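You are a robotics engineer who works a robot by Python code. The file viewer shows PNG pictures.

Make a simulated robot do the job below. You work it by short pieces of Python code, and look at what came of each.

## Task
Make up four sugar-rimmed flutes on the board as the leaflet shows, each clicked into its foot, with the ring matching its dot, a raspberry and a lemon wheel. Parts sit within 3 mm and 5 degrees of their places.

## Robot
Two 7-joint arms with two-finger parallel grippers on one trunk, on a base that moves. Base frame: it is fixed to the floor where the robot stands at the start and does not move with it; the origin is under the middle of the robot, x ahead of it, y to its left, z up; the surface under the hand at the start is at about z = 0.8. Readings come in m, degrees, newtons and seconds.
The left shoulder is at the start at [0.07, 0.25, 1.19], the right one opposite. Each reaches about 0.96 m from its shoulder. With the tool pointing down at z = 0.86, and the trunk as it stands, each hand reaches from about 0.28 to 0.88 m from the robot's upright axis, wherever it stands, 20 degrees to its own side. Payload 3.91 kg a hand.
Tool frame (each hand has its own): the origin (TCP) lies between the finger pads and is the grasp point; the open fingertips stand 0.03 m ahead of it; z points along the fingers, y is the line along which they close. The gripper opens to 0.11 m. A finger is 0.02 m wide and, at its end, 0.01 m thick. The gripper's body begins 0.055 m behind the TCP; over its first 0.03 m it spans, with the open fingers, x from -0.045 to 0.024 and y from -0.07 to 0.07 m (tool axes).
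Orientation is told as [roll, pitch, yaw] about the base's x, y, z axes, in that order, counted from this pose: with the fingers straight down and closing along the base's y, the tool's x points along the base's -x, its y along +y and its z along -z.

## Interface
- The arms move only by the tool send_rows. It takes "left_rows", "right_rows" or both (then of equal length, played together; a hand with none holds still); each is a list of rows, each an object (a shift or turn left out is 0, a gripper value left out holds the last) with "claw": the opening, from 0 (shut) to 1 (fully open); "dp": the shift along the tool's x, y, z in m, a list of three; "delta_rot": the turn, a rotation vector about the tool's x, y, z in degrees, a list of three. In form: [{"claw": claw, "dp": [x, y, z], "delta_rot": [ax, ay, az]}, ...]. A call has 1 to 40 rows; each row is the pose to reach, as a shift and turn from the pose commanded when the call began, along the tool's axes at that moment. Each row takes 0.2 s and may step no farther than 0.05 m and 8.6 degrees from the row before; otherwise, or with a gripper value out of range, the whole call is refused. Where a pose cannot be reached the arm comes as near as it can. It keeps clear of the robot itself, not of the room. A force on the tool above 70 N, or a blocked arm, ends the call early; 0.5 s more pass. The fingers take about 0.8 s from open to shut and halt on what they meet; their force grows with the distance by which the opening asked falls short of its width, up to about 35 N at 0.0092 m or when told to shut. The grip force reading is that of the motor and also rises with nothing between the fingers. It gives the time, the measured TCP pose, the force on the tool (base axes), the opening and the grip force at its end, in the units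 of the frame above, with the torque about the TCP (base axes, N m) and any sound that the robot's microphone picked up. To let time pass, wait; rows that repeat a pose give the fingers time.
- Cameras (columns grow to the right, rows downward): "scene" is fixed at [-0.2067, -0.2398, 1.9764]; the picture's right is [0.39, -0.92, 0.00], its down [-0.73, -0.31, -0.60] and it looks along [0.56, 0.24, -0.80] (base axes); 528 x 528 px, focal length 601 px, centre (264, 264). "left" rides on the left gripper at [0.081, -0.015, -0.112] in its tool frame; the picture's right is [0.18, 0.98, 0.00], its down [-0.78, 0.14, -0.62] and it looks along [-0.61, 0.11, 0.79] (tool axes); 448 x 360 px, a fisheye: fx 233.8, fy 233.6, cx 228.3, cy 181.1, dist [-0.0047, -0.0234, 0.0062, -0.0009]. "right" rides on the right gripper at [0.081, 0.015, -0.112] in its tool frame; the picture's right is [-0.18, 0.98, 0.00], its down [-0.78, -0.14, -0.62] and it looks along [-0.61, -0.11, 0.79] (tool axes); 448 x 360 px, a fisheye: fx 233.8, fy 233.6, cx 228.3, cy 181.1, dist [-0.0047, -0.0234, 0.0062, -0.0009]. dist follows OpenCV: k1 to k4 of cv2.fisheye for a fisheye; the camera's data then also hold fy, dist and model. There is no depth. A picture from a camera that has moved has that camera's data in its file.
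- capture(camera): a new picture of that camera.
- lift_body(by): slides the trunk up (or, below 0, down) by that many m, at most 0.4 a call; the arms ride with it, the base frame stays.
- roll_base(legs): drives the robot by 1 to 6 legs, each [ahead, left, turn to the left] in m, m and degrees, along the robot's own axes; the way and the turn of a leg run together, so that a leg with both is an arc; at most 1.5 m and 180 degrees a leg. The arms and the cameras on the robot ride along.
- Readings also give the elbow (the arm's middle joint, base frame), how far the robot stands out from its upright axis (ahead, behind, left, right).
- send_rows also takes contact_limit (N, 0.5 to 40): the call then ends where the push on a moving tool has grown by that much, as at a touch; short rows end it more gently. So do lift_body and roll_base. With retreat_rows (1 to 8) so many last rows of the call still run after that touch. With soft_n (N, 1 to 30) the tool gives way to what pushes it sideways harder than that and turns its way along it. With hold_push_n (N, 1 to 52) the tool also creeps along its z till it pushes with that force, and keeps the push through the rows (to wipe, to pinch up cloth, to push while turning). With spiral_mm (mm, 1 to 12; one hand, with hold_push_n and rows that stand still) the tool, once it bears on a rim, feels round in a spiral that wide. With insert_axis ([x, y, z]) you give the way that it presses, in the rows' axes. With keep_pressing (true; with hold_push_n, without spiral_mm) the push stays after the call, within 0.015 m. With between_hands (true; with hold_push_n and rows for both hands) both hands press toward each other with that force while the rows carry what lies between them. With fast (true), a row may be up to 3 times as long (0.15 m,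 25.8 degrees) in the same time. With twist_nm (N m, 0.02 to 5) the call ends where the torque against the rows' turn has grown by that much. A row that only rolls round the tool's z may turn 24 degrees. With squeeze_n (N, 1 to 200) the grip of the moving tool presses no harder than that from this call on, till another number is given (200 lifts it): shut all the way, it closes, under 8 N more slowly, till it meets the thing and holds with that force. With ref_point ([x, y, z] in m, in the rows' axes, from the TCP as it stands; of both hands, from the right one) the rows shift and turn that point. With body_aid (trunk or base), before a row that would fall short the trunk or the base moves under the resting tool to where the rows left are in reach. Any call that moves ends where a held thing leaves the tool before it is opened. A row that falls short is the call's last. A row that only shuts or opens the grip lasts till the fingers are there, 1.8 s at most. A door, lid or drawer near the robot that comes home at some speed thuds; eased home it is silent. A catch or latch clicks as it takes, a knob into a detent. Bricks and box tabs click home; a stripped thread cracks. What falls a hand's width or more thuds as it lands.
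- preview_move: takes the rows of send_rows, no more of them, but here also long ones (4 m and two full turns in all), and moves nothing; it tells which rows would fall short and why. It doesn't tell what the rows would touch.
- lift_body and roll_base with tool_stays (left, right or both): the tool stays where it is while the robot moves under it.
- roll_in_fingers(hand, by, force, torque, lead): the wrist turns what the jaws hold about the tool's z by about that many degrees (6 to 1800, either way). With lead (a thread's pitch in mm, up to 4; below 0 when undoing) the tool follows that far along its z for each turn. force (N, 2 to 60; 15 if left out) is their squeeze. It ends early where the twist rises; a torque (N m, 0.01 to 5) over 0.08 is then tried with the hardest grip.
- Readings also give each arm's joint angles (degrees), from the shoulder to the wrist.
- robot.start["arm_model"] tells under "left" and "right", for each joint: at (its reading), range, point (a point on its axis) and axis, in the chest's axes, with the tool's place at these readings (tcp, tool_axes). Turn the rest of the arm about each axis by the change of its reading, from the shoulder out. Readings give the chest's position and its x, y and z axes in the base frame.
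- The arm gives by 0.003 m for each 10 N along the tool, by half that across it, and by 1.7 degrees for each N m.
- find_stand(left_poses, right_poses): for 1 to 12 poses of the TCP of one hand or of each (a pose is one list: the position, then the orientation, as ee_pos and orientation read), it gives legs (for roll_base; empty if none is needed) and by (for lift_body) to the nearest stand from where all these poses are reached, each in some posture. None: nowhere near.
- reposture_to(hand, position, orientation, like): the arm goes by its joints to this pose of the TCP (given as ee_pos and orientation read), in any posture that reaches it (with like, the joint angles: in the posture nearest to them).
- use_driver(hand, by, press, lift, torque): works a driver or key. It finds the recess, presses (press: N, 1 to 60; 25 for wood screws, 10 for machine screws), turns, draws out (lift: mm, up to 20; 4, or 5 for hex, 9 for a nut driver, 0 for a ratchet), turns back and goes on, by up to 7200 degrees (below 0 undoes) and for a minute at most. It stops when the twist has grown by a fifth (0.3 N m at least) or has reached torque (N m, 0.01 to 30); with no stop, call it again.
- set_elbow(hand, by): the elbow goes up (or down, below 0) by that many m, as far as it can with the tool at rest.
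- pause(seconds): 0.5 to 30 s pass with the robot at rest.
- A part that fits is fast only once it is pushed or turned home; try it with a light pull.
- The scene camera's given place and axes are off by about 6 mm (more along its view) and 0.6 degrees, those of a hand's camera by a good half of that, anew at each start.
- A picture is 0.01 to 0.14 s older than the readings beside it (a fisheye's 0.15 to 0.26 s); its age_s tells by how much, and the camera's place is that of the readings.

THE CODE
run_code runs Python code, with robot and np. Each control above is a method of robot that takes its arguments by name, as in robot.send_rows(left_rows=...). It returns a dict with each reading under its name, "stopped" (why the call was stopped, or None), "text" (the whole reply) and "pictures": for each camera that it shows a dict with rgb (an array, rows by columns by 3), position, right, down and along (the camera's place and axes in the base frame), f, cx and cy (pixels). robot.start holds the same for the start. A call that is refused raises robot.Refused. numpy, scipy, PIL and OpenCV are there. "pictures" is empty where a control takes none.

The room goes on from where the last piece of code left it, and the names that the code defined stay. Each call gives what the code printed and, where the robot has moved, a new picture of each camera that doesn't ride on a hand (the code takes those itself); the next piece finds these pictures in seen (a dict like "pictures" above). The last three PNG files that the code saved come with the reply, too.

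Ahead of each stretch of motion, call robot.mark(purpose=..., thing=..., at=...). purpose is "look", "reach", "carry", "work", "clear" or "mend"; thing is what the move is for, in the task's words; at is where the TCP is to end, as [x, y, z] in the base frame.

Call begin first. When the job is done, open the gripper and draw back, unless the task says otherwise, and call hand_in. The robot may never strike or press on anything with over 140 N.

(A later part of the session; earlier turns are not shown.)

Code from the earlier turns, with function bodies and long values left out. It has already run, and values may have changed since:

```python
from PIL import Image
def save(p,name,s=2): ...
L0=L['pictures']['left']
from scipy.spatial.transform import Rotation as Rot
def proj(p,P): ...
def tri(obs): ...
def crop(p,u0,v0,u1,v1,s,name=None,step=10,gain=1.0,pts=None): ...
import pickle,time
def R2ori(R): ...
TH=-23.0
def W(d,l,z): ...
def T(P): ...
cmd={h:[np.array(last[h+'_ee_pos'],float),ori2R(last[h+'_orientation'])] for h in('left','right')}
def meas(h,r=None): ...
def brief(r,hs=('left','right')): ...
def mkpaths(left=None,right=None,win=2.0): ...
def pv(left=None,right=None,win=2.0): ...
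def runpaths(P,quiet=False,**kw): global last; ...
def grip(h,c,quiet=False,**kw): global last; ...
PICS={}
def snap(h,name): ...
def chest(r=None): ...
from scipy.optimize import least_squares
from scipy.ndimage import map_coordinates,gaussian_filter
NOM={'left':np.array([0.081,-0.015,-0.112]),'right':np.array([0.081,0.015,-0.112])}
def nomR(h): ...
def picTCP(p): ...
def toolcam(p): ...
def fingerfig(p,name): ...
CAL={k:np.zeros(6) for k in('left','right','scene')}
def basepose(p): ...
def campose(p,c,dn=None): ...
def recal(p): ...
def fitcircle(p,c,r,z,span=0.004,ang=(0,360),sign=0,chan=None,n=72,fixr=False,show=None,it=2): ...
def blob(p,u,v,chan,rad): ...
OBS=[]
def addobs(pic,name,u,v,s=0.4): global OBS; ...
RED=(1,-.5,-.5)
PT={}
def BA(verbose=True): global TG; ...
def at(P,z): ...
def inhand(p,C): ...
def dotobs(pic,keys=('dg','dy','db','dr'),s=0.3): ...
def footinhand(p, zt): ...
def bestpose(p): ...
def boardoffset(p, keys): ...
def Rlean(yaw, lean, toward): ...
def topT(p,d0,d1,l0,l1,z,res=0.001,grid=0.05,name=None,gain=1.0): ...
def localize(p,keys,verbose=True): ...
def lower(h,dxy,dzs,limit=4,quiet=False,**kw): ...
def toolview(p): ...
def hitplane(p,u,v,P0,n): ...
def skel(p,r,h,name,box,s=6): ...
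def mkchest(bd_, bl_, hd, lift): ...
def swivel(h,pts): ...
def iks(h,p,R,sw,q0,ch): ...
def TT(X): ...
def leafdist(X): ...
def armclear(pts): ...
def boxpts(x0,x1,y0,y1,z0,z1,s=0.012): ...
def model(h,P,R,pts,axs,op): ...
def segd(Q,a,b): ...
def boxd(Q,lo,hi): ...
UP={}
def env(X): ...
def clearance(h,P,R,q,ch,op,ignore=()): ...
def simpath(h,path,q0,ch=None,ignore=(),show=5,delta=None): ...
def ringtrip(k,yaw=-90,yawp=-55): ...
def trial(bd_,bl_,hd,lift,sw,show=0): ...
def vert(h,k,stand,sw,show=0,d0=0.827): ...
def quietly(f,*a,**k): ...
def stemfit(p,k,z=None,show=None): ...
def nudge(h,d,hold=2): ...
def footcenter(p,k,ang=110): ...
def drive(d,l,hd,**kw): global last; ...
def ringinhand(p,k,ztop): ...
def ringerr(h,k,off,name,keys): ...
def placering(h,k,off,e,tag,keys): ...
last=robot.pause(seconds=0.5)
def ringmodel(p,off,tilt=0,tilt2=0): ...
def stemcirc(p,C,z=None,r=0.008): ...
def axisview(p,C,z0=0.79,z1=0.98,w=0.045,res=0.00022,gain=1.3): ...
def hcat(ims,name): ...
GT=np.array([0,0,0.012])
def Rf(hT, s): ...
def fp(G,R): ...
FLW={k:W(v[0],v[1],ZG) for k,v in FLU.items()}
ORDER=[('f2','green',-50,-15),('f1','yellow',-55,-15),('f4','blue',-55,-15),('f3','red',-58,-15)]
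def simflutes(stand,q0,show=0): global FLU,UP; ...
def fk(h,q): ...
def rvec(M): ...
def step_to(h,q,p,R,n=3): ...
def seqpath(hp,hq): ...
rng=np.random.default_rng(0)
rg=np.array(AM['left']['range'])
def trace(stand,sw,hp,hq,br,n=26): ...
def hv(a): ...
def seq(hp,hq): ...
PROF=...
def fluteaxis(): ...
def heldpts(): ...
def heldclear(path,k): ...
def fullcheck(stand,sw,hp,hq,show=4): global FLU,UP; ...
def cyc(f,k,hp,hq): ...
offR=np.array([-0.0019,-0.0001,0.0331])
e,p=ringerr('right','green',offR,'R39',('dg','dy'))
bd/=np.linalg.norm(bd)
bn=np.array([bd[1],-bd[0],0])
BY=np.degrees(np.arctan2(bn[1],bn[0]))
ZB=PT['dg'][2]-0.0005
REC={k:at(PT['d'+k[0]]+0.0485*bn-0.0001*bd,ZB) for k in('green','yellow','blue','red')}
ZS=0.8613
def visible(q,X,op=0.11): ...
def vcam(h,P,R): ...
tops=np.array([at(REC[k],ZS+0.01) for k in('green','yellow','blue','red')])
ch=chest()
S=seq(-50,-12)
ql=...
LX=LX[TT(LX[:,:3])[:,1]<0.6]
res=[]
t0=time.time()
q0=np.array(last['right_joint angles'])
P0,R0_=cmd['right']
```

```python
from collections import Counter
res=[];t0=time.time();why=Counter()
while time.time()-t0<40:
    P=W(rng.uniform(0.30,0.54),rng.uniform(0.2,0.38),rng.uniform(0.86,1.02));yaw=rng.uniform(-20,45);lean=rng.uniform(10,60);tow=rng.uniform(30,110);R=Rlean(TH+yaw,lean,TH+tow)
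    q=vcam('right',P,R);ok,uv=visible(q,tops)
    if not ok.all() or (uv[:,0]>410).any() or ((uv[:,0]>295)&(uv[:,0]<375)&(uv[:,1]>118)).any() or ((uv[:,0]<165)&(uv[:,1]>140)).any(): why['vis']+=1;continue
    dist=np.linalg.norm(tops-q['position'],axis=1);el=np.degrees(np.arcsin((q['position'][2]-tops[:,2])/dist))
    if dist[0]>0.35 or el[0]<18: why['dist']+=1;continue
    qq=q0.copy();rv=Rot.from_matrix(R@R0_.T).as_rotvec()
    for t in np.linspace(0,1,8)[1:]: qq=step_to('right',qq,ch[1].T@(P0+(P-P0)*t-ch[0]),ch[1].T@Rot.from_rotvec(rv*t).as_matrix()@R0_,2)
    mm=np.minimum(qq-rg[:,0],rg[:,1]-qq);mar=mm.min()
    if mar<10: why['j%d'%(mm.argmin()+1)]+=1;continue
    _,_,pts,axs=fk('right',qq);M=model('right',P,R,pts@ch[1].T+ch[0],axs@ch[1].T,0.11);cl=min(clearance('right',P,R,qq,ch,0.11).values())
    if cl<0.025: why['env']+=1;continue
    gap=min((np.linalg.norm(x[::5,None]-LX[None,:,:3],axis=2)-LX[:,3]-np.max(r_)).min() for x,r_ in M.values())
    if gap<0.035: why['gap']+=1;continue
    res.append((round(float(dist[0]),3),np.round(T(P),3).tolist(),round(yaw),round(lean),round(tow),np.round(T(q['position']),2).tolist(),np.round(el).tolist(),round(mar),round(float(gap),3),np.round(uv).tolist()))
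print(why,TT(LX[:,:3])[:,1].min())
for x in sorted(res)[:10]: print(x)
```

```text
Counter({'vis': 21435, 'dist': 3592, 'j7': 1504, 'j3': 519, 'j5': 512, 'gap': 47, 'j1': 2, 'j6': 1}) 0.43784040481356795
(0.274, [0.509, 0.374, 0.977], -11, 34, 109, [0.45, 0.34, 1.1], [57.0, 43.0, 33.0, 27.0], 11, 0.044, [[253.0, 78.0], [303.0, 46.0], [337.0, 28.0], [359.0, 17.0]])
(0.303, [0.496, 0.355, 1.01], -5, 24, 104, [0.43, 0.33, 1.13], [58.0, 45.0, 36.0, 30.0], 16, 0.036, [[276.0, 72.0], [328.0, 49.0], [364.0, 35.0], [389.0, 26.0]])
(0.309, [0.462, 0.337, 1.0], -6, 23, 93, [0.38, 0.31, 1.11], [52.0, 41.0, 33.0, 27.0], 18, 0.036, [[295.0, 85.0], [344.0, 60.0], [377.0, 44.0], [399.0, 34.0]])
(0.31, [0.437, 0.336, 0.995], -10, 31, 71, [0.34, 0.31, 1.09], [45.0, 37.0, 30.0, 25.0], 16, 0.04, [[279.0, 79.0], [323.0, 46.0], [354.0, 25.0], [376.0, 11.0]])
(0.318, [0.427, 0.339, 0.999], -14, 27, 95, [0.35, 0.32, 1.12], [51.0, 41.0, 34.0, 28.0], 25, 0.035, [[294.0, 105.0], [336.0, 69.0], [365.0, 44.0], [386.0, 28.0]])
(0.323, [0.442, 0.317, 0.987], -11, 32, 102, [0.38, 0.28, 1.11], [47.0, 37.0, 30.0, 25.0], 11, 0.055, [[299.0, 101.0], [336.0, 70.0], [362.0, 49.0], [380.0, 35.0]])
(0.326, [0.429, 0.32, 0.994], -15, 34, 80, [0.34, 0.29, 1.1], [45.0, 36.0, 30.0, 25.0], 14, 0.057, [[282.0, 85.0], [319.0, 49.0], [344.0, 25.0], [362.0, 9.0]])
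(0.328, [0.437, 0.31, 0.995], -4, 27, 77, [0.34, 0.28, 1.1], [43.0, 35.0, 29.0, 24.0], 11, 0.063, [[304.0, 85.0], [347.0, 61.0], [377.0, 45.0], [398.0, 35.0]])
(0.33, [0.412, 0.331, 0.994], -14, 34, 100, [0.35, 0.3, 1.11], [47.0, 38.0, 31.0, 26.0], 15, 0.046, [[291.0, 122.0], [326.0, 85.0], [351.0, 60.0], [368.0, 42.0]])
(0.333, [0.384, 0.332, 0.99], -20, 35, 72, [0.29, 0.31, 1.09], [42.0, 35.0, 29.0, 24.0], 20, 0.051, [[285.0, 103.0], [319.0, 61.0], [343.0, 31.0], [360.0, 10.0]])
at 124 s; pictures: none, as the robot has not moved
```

```python
Pw=W(0.44,0.315,0.98);Rw=Rlean(TH-11,30,TH+100)
robot.mark(purpose='clear',thing='green ring',at=list(Pw))
grip('right',0.05,True)
rw=[dict(p=cmd['right'][0]+[0,0,0.06],v=0.035),dict(p=W(0.455,0.40,0.965),R=Rlean(TH-55,12,TH+100),c=0.07),dict(p=Pw,R=Rw,c=0.11),dict(t=0.8)]
P=mkpaths(None,rw,1.5);simpath('right',P['right'],last['right_joint angles'])
r=pv(right=rw,win=1.5)
if 'short' not in r['text']:
    runpaths(P);R40=snap('right','R40');save(R40,'R40.png',3)
ch=chest();Rp=Rf(-50,0);Gs=W(0.555,0.70,1.0);Ps=Gs-Rp@GT
qs,e_,mar,pts,axs=iks('left',Ps,Rp,110,[28,63,-91,106,-85,-48,-31.],ch);print(np.round(qs),e_,mar.min())
q0=np.array(last['left_joint angles'])
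for t in np.linspace(0,1,9):
    q=q0+(qs-q0)*t;P_,R_,_,_=fk('left',q);P_=ch[1]@P_+ch[0];R_=ch[1]@R_;c=clearance('left',P_,R_,q,ch,0.05);print(np.round(T(P_),3),[(k,round(float(v),3)) for k,v in sorted(c.items(),key=lambda x:x[1])[:2]])
```

```text
right rows 15 margin (12, 'j7', 14) end q [  70.   37. -105.   84.  -70.   57. -160.] swivel 101  clear: ['finger-stem_green 0.016@0', 'finger-board 0.020@0', 'finger-table 0.041@0', 'body-stem_green 0.066@0', 'finger-stem_yellow 0.082@0']
rows 15 every row is in reach
t 127.7 stopped None
right p [0.5266 0.1183 0.981 ] T [0.4385 0.3147 0.981 ] ori [28.5, 10.3, -31.3] err mm [-1.5  0.3  1. ] deg 0.18 
   F [-0.1, 0.4, 0.0] tq [-0.01, -0.01, 0.0] open 0.11 grip 0.0 q [69.3, 37.5, -104.7, 84.7, -71.1, 56.8, -158.9] elbowT [0.1556 0.0851 1.3248]
  >> right joints allow a turn about the tool's z of: [350.0, -10.0]
  ** right joints allow a turn about the tool's z of [350.0, -10.0]
[ 32.  62. -95. 109. -78. -49. -47.] 1.432022345556294e-05 34.620470963242084
[0.576 0.805 1.136] [(('body', 'gleaf'), 0.109), (('finger', 'gleaf'), 0.132)]
[0.558 0.761 1.103] [(('body', 'gleaf'), 0.13), (('flange', 'gleaf'), 0.146)]
[0.543 0.721 1.079] [(('fore', 'gleaf'), 0.127), (('wrist', 'gleaf'), 0.133)]
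[0.532 0.689 1.063] [(('fore', 'gleaf'), 0.101), (('finger', 'f2'), 0.111)]
[0.528 0.666 1.052] [(('fore', 'gleaf'), 0.083), (('finger', 'f2'), 0.096)]
[0.53  0.655 1.042] [(('fore', 'gleaf'), 0.076), (('finger', 'f2'), 0.086)]
[0.537 0.658 1.032] [(('finger', 'f2'), 0.077), (('fore', 'gleaf'), 0.082)]
[0.544 0.676 1.018] [(('finger', 'f2'), 0.08), (('fore', 'gleaf'), 0.101)]
[0.547 0.709 1.002] [(('finger', 'f2'), 0.105), (('body', 'stem_red'), 0.118)]
at 128 s; pictures: scene, R40.png
```

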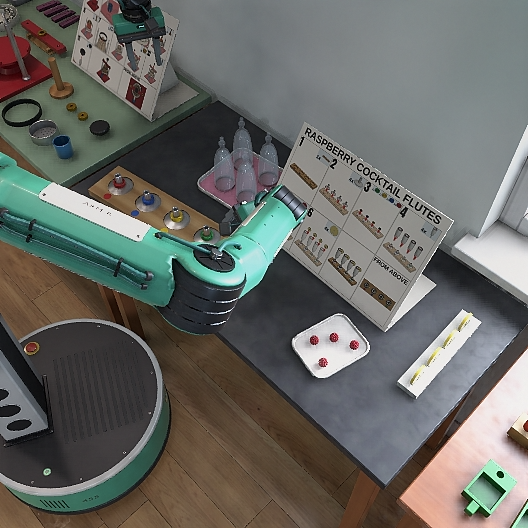

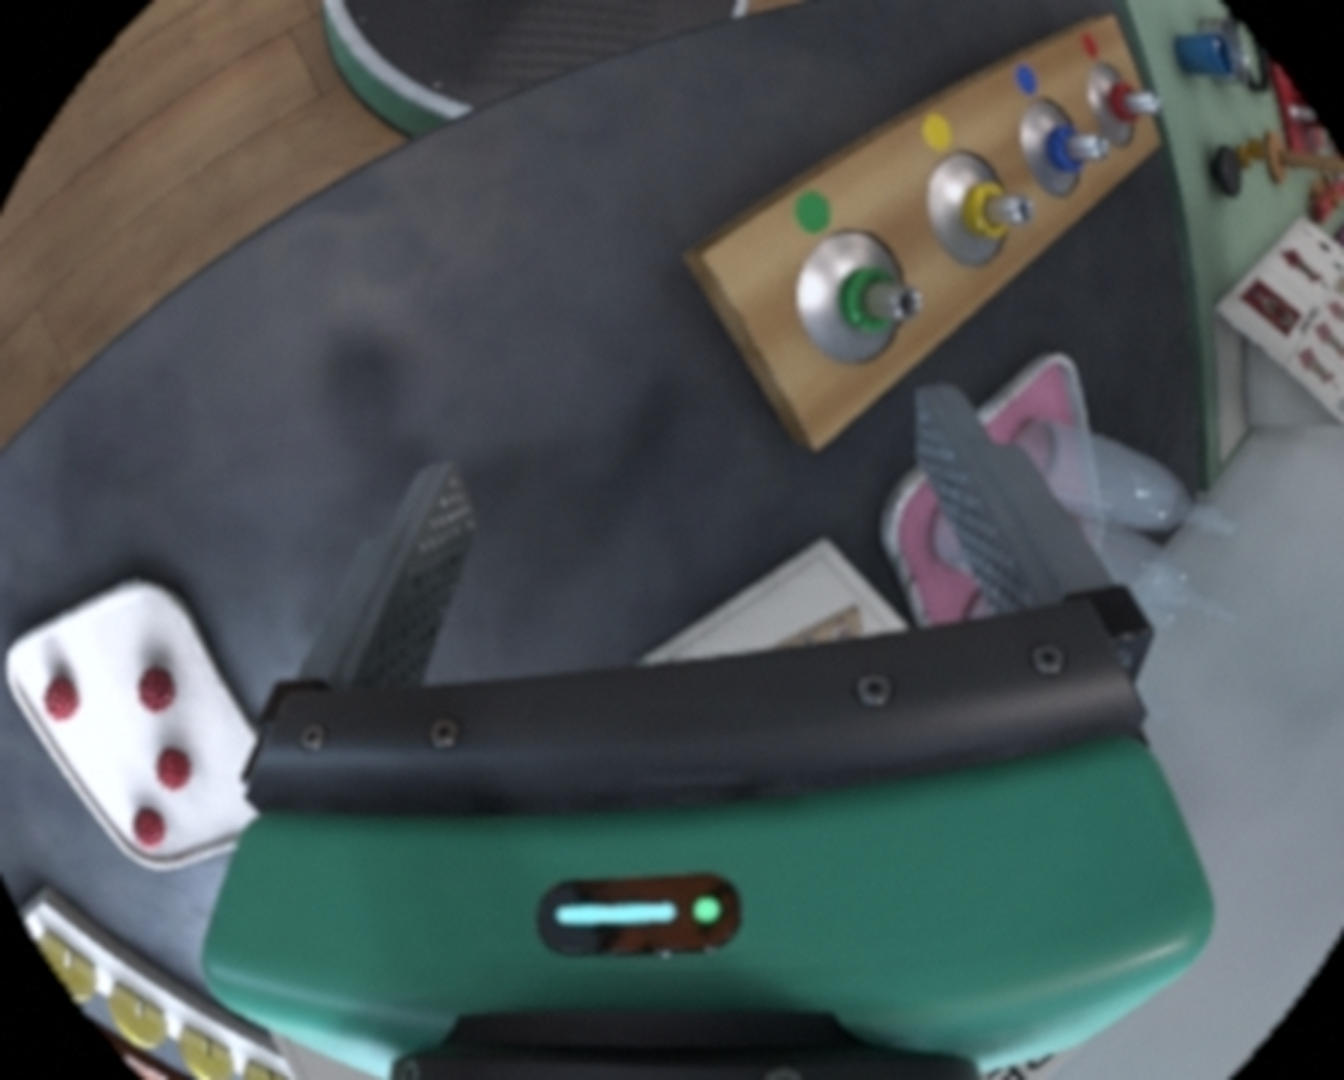

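```python
S5=snap('scene','S5')
robot.mark(purpose='reach',thing='first flute',at=list(FLW['f2']))
last=robot.reposture_to(hand='left',position=[float(x) for x in Ps],orientation=[float(x) for x in R2ori(Rp)],like=[float(x) for x in qs]);cmd['left']=[Ps.copy(),Rp.copy()];brief(last,['left'])
print('swivel',swivel('left',fk('left',last['left_joint angles'])[2]),last['chest position'])
L41=snap('left','L41');save(L41,'L41.png',3)
```

```text
t 131.0 stopped None
left p [0.7797 0.4391 1.0025] T [0.5461 0.7088 1.0025] ori [0.3, 81.0, 107.3] err mm [-1.2  0.3  0.6] deg 0.05 
   F [-0.3, -0.2, 0.1] tq [-0.01, 0.02, -0.02] open 0.0497 grip 0.1 q [29.6, 61.8, -91.9, 109.9, -78.6, -47.8, -48.0] elbowT [0.4267 1.1427 1.2691]
swivel 108.48840657860555 [0.2859, 0.6124, 1.4461]
at 131 s; pictures: scene, L41.png
```

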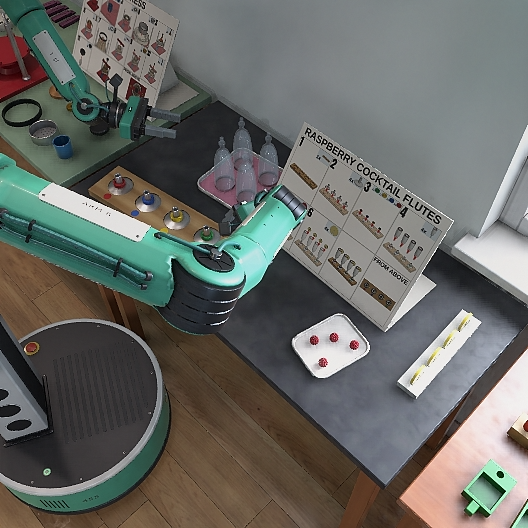

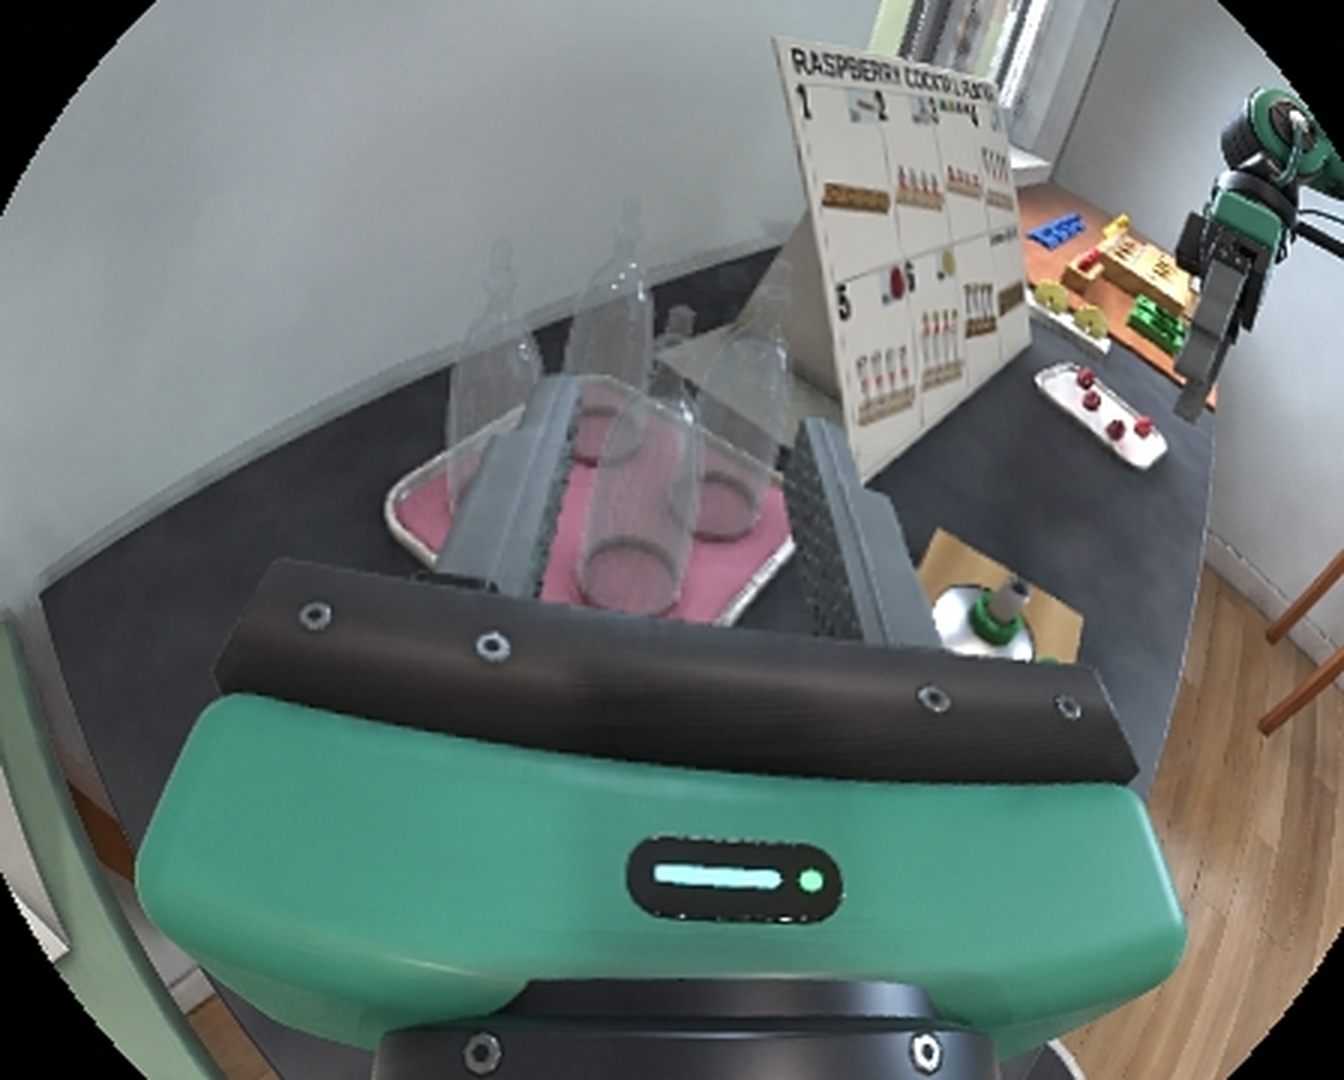

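```python
def ridgecircle(p,c,r,z,span=0.004,ang=(0,360),n=72):
    g=gaussian_filter(p['rgb'].astype(float).mean(2),0.6);c=np.array(c[:2],float)
    for k in range(3):
        t=np.radians(np.linspace(*ang,n,endpoint=False));rs=r+np.linspace(-span,span,41)
        P=np.stack([c[0]+np.cos(t)[:,None]*rs,c[1]+np.sin(t)[:,None]*rs,np.full((n,41),z)],-1);uv=proj(p,P)
        v=map_coordinates(g,[uv[...,1],uv[...,0]],order=3,mode='nearest');v=v-(v[:,:1]+(v[:,-1:]-v[:,:1])*np.linspace(0,1,41));i=np.argmin(v,1);E=P[np.arange(n),i,:2];w=np.sqrt(np.clip(v.min(1)/np.median(v.min(1)),0,1))
        f=lambda x:w*(np.linalg.norm(E-x[:2],axis=1)-x[2]);s=least_squares(f,np.r_[c,r],loss='cauchy',f_scale=0.0005,x_scale=0.001);c=s.x[:2];r=s.x[2]
    return np.r_[c,z],r,np.median(abs(f(s.x)))
for f,pics in{'f1':('L8','S1','L41','R25','L18'),'f2':('L8','S1','L41','L0','R26'),'f3':('L8','S1','L20','R25'),'f4':('L8','S1','L20','R26')}.items():
    ob=[]
    for nm in pics:
        p=PICS[nm];C,r_,res=ridgecircle(p,FLW[f],0.0262,0.809);ob.append((p,*proj(p,C)));print('  ',nm,T(C),round(r_,4),round(res,5))
    X,e=tri(ob);print(f,T(X),np.round(e,1).tolist())
hcat([axisview(L41,FLW[f],gain=1.2) for f in('f2','f1','f4','f3')],'c1.png')
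```

```text
L8 [0.6415 0.5274 0.809 ] 0.0258 0.00039
   S1 [0.6401 0.5236 0.809 ] 0.026 0.00022
   L41 [0.642  0.5238 0.809 ] 0.0261 0.00025
   R25 [0.64   0.5225 0.809 ] 0.0262 0.0003
   L18 [0.639  0.5254 0.809 ] 0.0268 0.00028
f1 [0.6414 0.5237 0.8072] [[-1.0, 0.2], [0.3, 0.2], [0.1, 0.9], [0.3, -0.6], [0.0, 0.1]]
   L8 [0.6378 0.6032 0.809 ] 0.0261 0.00046
   S1 [0.6336 0.6028 0.809 ] 0.0259 0.00028
   L41 [0.6352 0.6032 0.809 ] 0.0261 0.00041
   L0 [0.6335 0.6025 0.809 ] 0.0258 0.00017
   R26 [0.6335 0.6048 0.809 ] 0.0267 0.00024
f2 [0.6357 0.6031 0.8074] [[0.2, -1.4], [0.5, -0.0], [-0.3, 0.4], [-0.3, 0.3], [0.3, 0.2]]
   L8 [0.7303 0.5366 0.809 ] 0.0262 0.00033
   S1 [0.7306 0.5337 0.809 ] 0.0258 0.00026
   L20 [0.7307 0.5348 0.809 ] 0.0261 0.0003
   R25 [0.7295 0.5325 0.809 ] 0.026 0.00025
f3 [0.7307 0.5342 0.8078] [[-0.6, 0.1], [-0.1, 0.2], [0.0, -0.5], [0.1, -0.8]]
   L8 [0.7206 0.6261 0.809 ] 0.026 0.0003
   S1 [0.7209 0.6229 0.809 ] 0.0261 0.00042
   L20 [0.7207 0.6241 0.809 ] 0.026 0.00015
   R26 [0.7202 0.6242 0.809 ] 0.0272 0.0003
f4 [0.7211 0.6243 0.808 ] [[-0.7, 0.2], [-0.3, -0.0], [-0.2, -0.2], [-0.0, -0.5]]
at 131 s; pictures: c1.png
```

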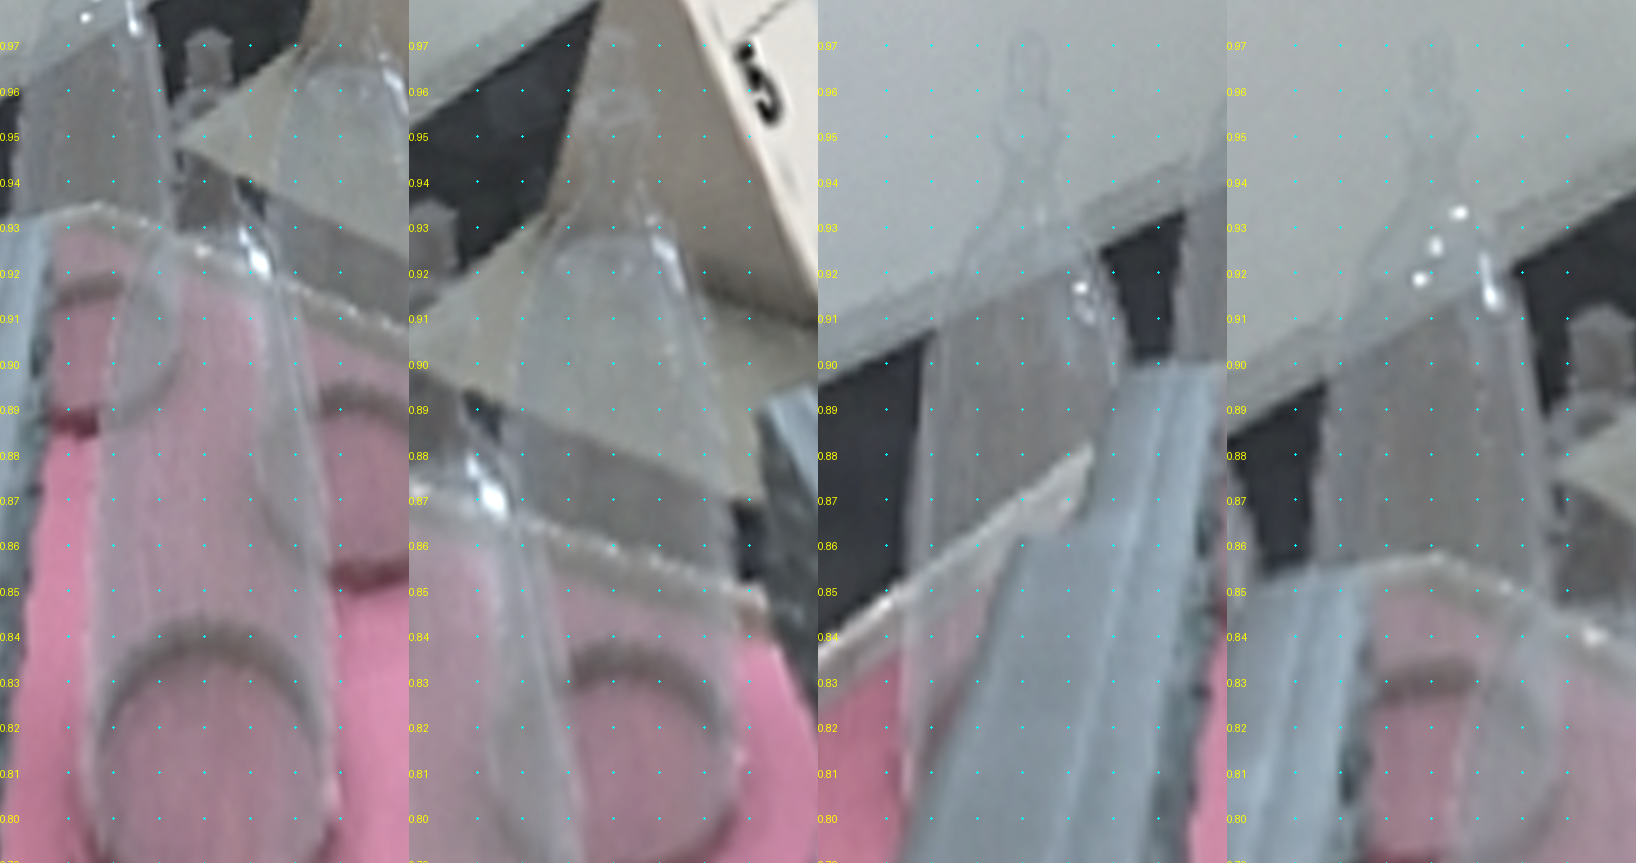

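```python
FLU={'f1':np.array([0.6414,0.5237,0.8]),'f2':np.array([0.6355,0.6031,0.8]),'f3':np.array([0.7307,0.5342,0.8]),'f4':np.array([0.7211,0.6243,0.8])};FLU0={k:v.copy() for k,v in FLU.items()}
ZG=0.861;FLW={k:W(v[0],v[1],ZG) for k,v in FLU.items()}
def torows(h,path,useclaw=True):
    p0,R0_=cmd[h];rows=[];prev=np.zeros(3)
    for p,R,c in path:
        v=Rot.from_matrix(R0_.T@R).as_rotvec(degrees=True);n=np.linalg.norm(v)
        if n>90:
            v2=v*(n-360)/n
            if np.linalg.norm(v2-prev)<np.linalg.norm(v-prev): v=v2
        prev=v;r={'dp':[float(x) for x in R0_.T@(p-p0)],'delta_rot':[float(x) for x in v]}
        if useclaw: r['claw']=c
        rows.append(r)
    return rows
def approach(f,hp):
    Rp=Rf(hp,0);G=FLW[f]
    return [dict(fp(G-0.085*Rp[:,2]+[0,0,0.03],Rp),c=0.07),dict(fp(G-0.052*Rp[:,2],Rp),v=0.025),dict(fp(G-0.008*Rp[:,2],Rp),v=0.018),dict(fp(G,Rp),v=0.007),dict(t=1.2)]
cmd['left'][0]=L41['bp'][0].copy()
lw=approach('f2',-48);P=mkpaths(lw,None,1.4);simpath('left',P['left'],last['left_joint angles'],show=7)
r=pv(left=lw,win=1.4)
if 'short' not in r['text']:
    robot.mark(purpose='reach',thing='first flute',at=list(lw[-2]['p']))
    runpaths(P);L42=snap('left','L42');save(L42,'L42.png',3)
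    print('flute in tool',inhand(L42,FLW['f2']))
    hcat([axisview(L42,FLW['f2'],gain=1.2)],'c1.png')
```

```text
left rows 11 margin (37, 'j4', 0) end q [ 32.  36. -92.  72. -86. -45. -32.] swivel 95  clear: ['finger-f2 0.006@7', 'finger-f4 0.011@9', 'finger-f1 0.015@9', 'wrist-stem_red 0.020@4', 'fore-stem_red 0.020@4', 'body-table 0.027@9', 'wrist-board 0.028@5']
rows 11 every row is in reach
t 134.0 stopped None
left p [0.8175 0.319  0.8629] T [0.6279 0.6131 0.8629] ori [-1.2, 80.7, 107.7] err mm [0.7 0.9 0. ] deg 0.37 
   F [0.1, 0.7, -0.5] tq [0.0, 0.01, -0.01] open 0.0698 grip 0.0 q [31.5, 36.8, -90.9, 72.6, -85.9, -45.0, -32.8] elbowT [0.4405 1.0012 1.1658]
  >> left joints allow a turn about the tool's z of: [140.0, -200.0]
  ** left joints allow a turn about the tool's z of [140.0, -200.0]
flute in tool [0.0004 0.001  0.0124]
at 134 s; pictures: scene, L42.png, c1.png
```

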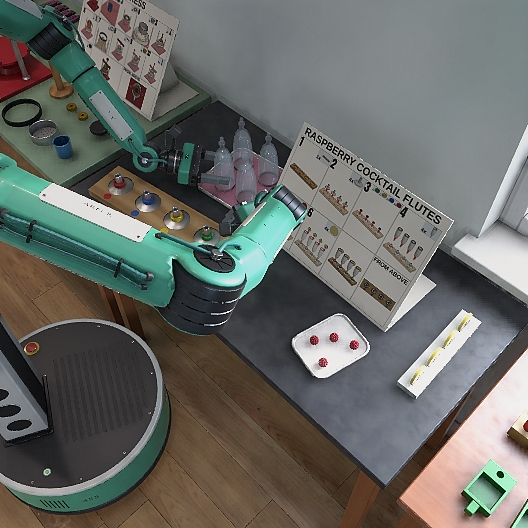

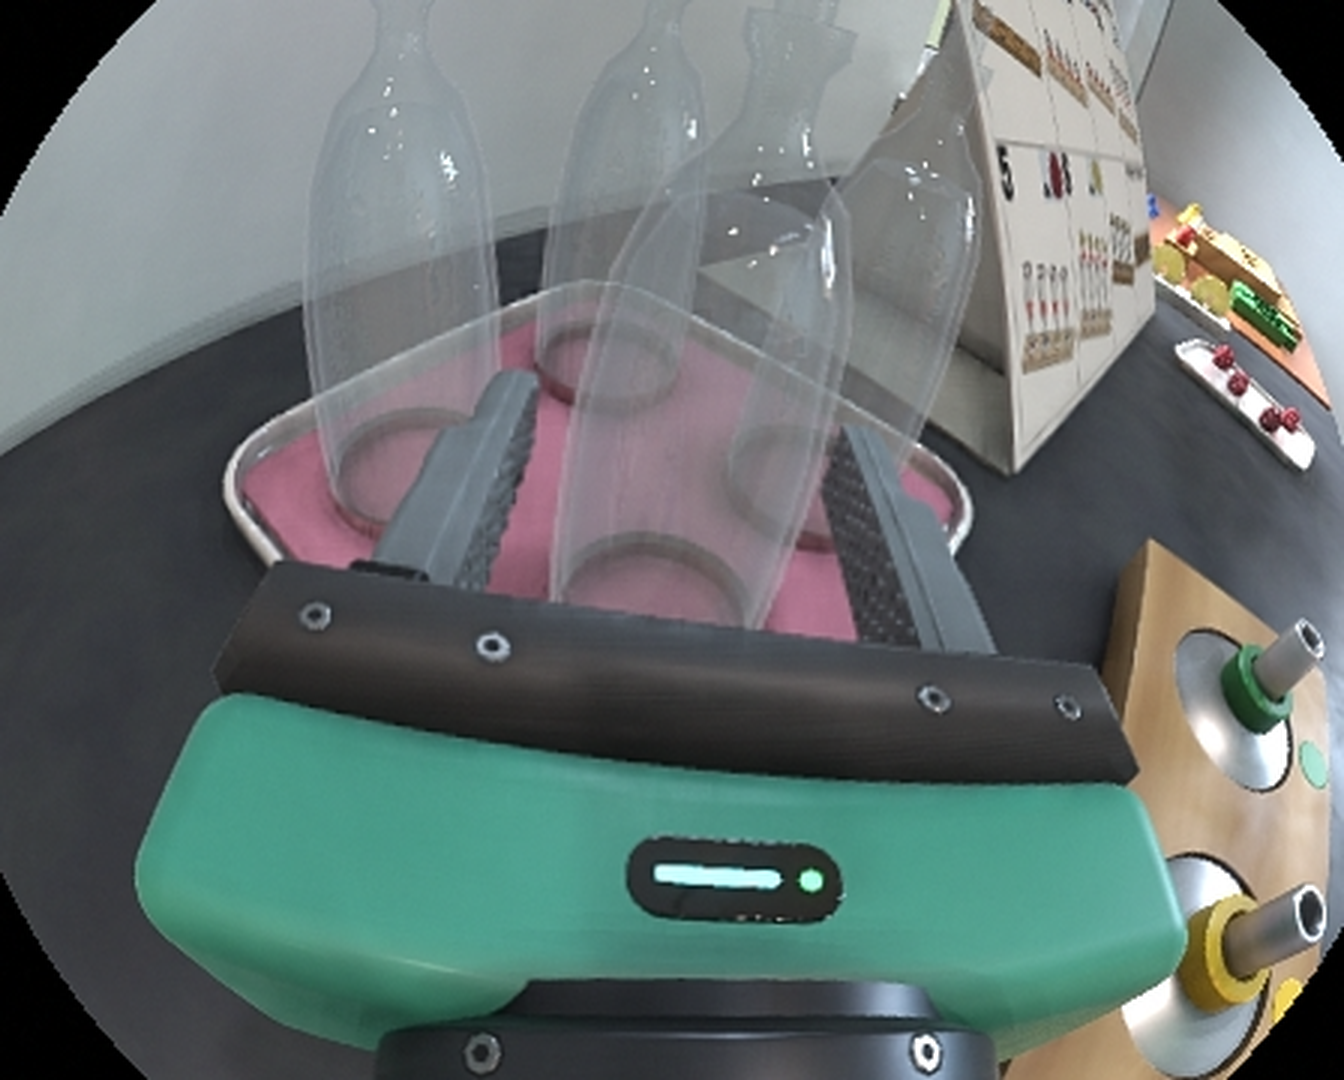

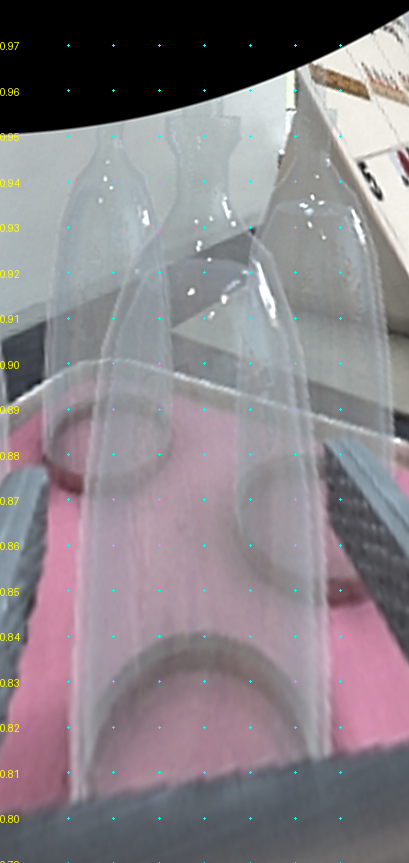

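```python
print(PROF, ZG, FLU, UP if 'UP' in globals() else None, ORDER)
pL=snap('left','L43');pR=snap('right','R43');pS=snap('scene','S6')
Image.fromarray(pL['rgb']).resize((896,720),Image.LANCZOS).save('a.png')
Image.fromarray(pR['rgb']).resize((896,720),Image.LANCZOS).save('b.png')
Image.fromarray(pS['rgb']).resize((1056,1056),Image.LANCZOS).save('c.png')
```

```text
[[0.805  0.0268]
 [0.845  0.027 ]
 [0.87   0.0257]
 [0.885  0.024 ]
 [0.9    0.022 ]
 [0.915  0.018 ]
 [0.925  0.0125]
 [0.938  0.006 ]
 [0.951  0.008 ]
 [0.955  0.0045]
 [0.969  0.0045]] 0.861 {'f1': array([0.6414, 0.5237, 0.8   ]), 'f2': array([0.6355, 0.6031, 0.8   ]), 'f3': array([0.7307, 0.5342, 0.8   ]), 'f4': array([0.7211, 0.6243, 0.8   ])} {} [('f2', 'green', -50, -15), ('f1', 'yellow', -55, -15), ('f4', 'blue', -55, -15), ('f3', 'red', -58, -15)]
at 134 s; pictures: a.png, b.png, c.png
```

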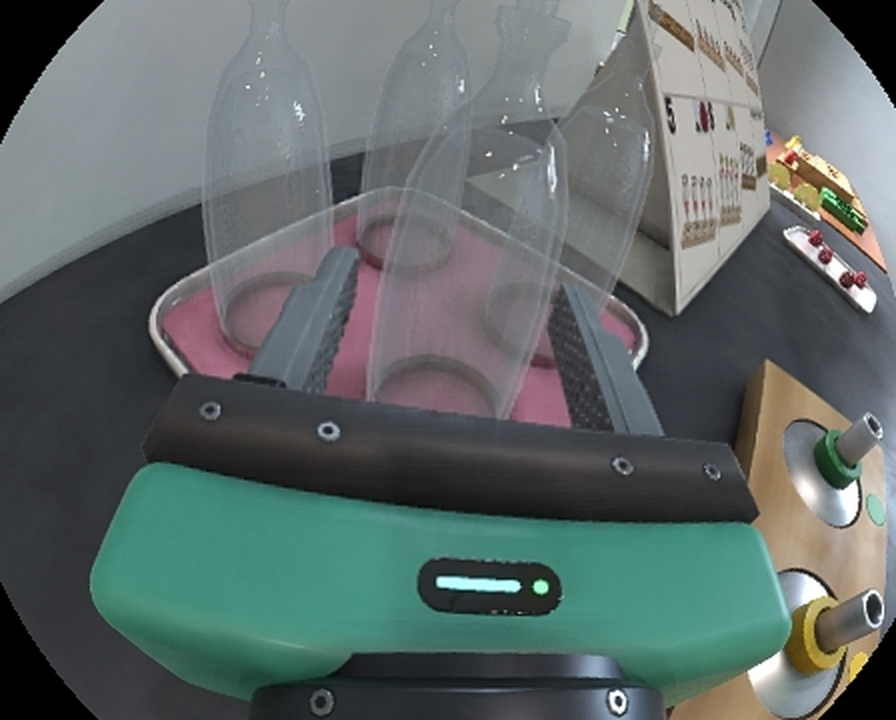

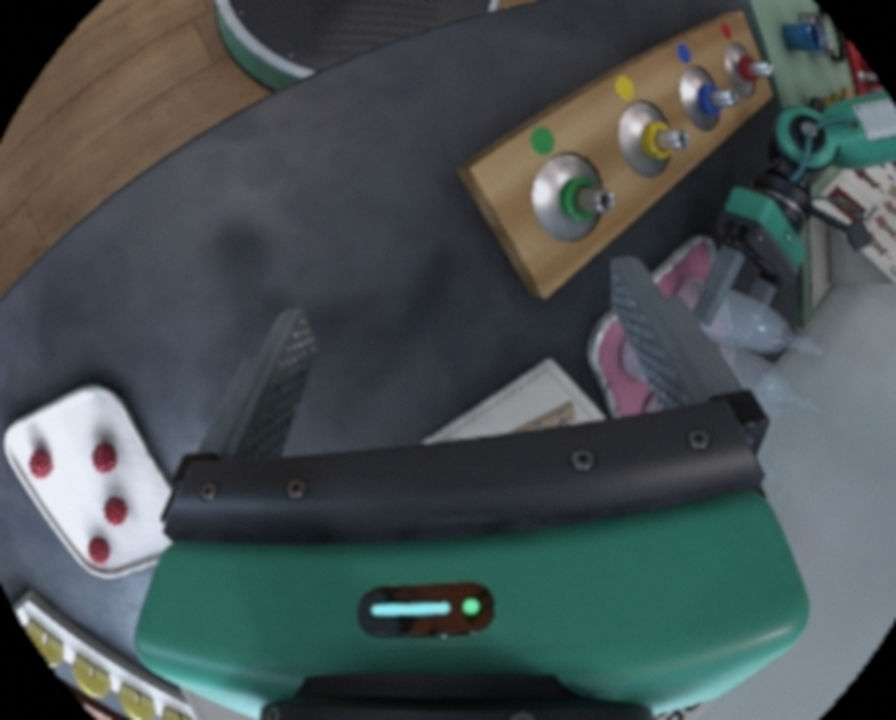

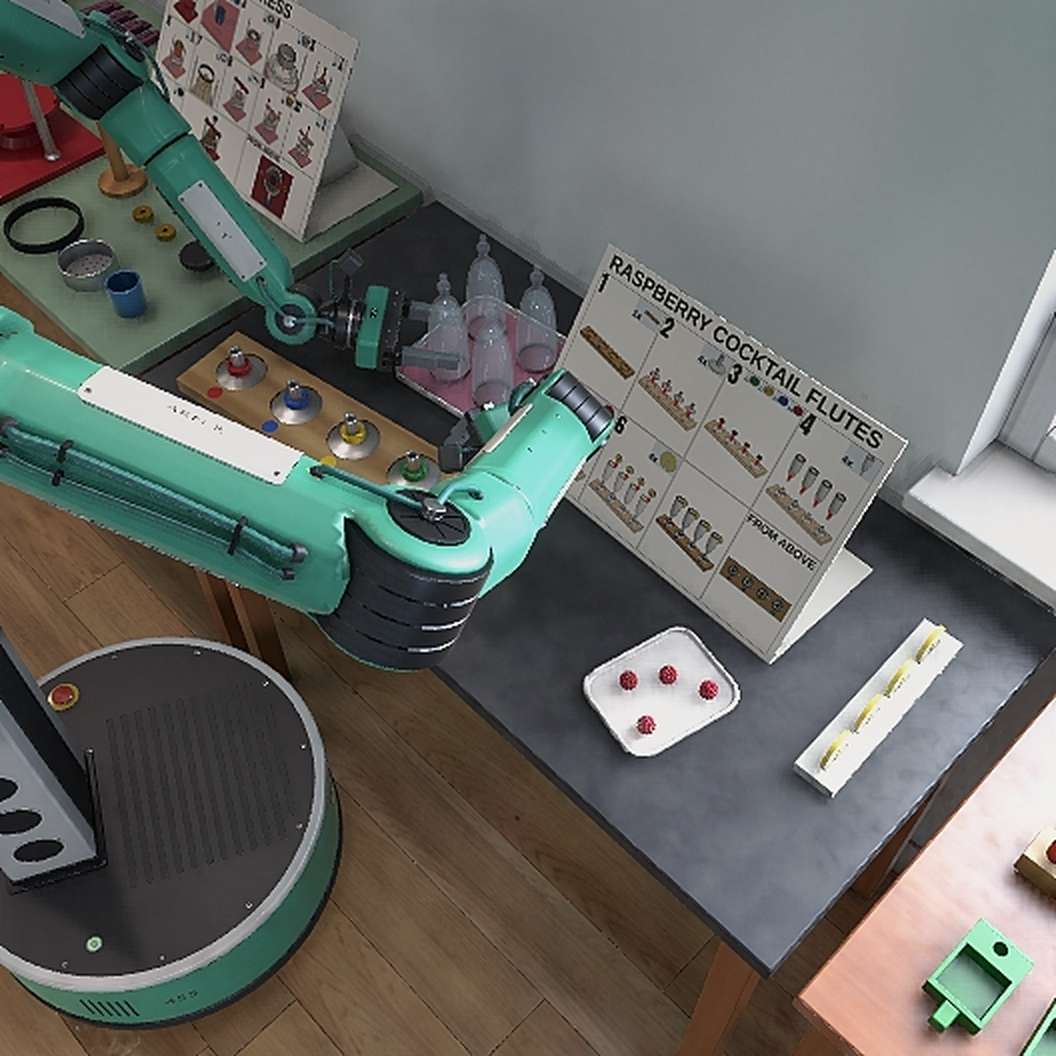

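```python
robot.mark(purpose='reach',thing='flute',at=[float(x) for x in cmd['left'][0]])
r=grip('left',0,squeeze_n=22)
pL=snap('left','L44');pR=snap('right','R44')
hcat([crop(PICS['L43'],150,0,330,220,4,gain=1.4),crop(pL,150,0,330,220,4,gain=1.4)],'a.png')
```

```text
t 135.2 stopped None
left p [0.818  0.3177 0.8638] T [0.6288 0.6121 0.8638] ori [-0.6, 81.1, 108.5] err mm [ 1.2 -0.4  0.9] deg 0.17 
   F [0.5, -0.1, 0.7] tq [0.0, 0.02, 0.03] open 0.052 grip 20.4 q [31.5, 36.7, -90.9, 72.5, -86.2, -45.2, -32.6] elbowT [0.4423 1.0033 1.1659]
  >> left joints allow a turn about the tool's z of: [140.0, -200.0]
  ** left_mean force [0.2, 0.09, 0.69]
  ** right_mean force [-0.01, 0.15, -0.1]
  ** left joints allow a turn about the tool's z of [140.0, -200.0]
at 135 s; pictures: scene, a.png
```

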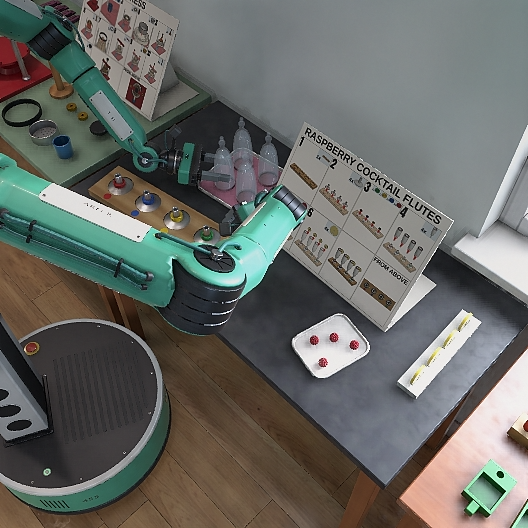

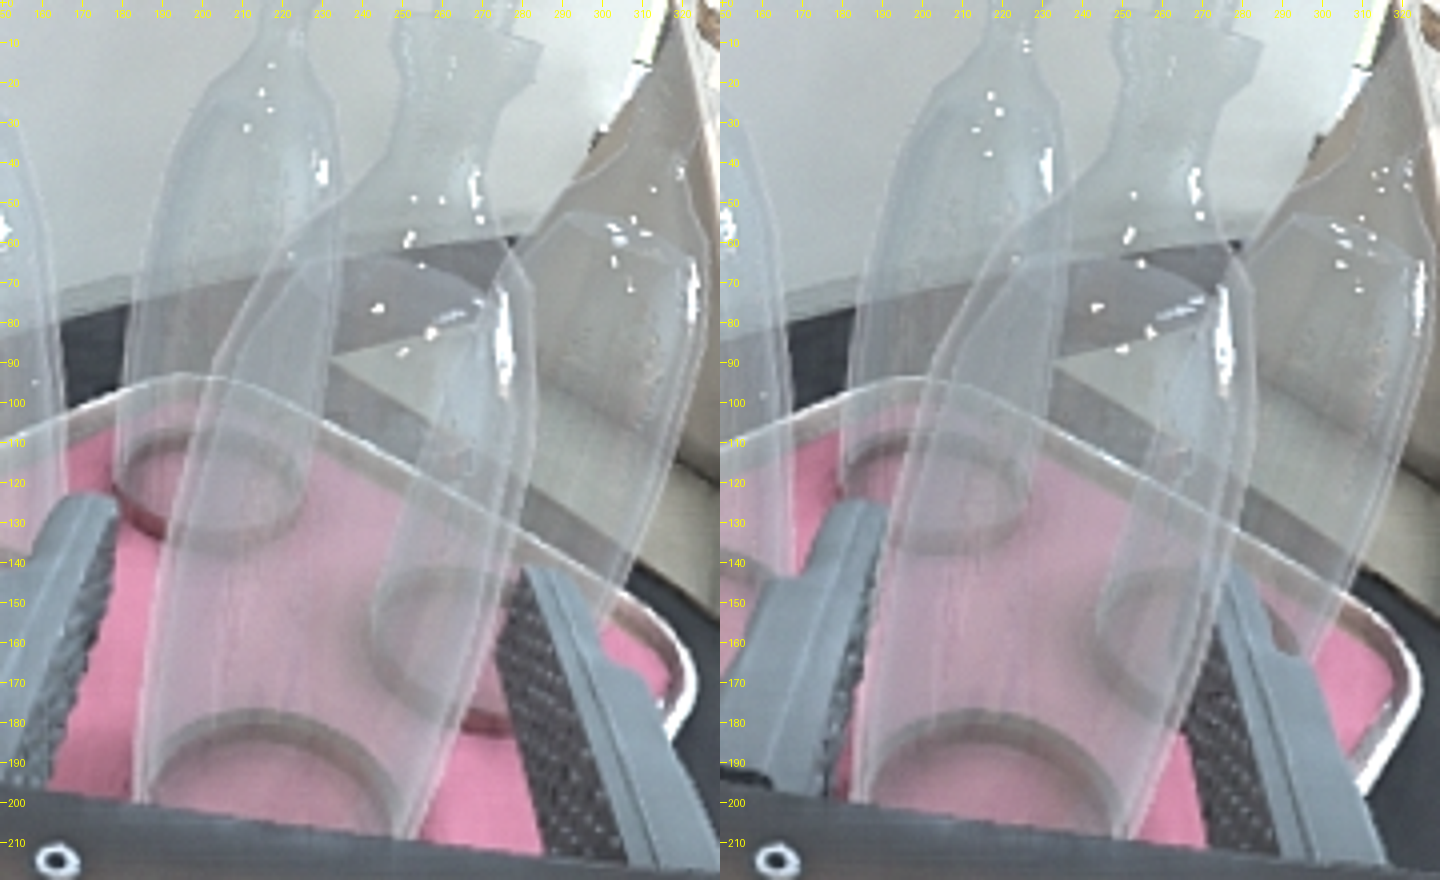

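```python
p=PICS['L44'];print('bp',p['bp'][0],'cmd',cmd['left'][0],'L43 bp',PICS['L43']['bp'][0])
print('inhand',inhand(p,FLW['f2']),inhand(PICS['L43'],FLW['f2']))
q,F=toolview(p)
# predicted collar / rim in picture
a=fluteaxis();u=np.array([0,1.,0]);v=np.cross(a,u);t=np.linspace(0,6.283,25)[:-1]
G0=np.array([0.0004,0,0.0124])
def ringpts(G,z,r,a=a): return G+a*(z-ZG)+r*(np.outer(np.cos(t),u)+np.outer(np.sin(t),v))
qq=toolcam(p)
pts=np.vstack([proj(qq,ringpts(G0,z,r)) for z,r in((0.953,0.008),(0.805,0.027),(0.9,0.022))])
crop(p,150,0,330,220,5,'a.png',gain=1.4,pts=pts)
for k in REC:
    try:
        C=footcenter(PICS['R44'],k);S=stemfit(PICS['R44'],k);print(k,np.round((C-REC[k])[:2]*1000,1),np.round((S[0]-REC[k])[:2]*1000,1),S[1:])
    except Exception as e: print(k,e)
FLU.pop('f2',None)
pre,carry,back=cyc('f2','green',-48,-15)
Rq=Rf(-15,1)
wps=[dict(carry[0],v=0.02)]+carry[1:4]+[dict(fp(at(REC['green'],0.988),Rq),v=0.02),dict(fp(at(REC['green'],0.976),Rq),v=0.008),dict(t=1.3)]
P=mkpaths(left=wps)
simpath('left',P['left'],last['left_joint angles'],show=6);print(heldclear(P['left'],'green'))
r=pv(left=wps)
```

```text
bp [0.8178 0.3181 0.8633] cmd [0.8168 0.3181 0.8629] L43 bp [0.8176 0.3188 0.8626]
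inhand [-0.0005  0.001   0.0118] [0.0004 0.001  0.0124]
green [-2.1  0.3] [-1.3  0. ] (np.float64(0.00394503107186902), np.float64(0.0003695588603439934))
yellow [-1.4  0.6] [-0.6  0.6] (np.float64(0.0034833019600942214), np.float64(0.0002974737270491606))
blue [-2.5 -0.8] [ 1.1 -3.8] (np.float64(0.006192182099899679), np.float64(0.00015571660793620916))
red [ 3.6 -1.1] [ 4.2 -0.8] (np.float64(0.005991117130968202), np.float64(0.00024115256084427462))
left rows 32 margin (32, 'j6', 28) end q [ 13.  11. -74.  81. -86. -83. 107.] swivel 28  clear: ['finger-f1 0.026@0', 'body-table 0.032@0', 'wrist-board 0.035@0', 'finger-f4 0.038@0', 'fore-board 0.039@0', 'flange-board 0.044@0']
[('f1', (0.024, 0)), ('f4', (0.034, 1)), ('board', (0.047, 30))]
rows 32 every row is in reach
at 135 s; pictures: scene, a.png
```

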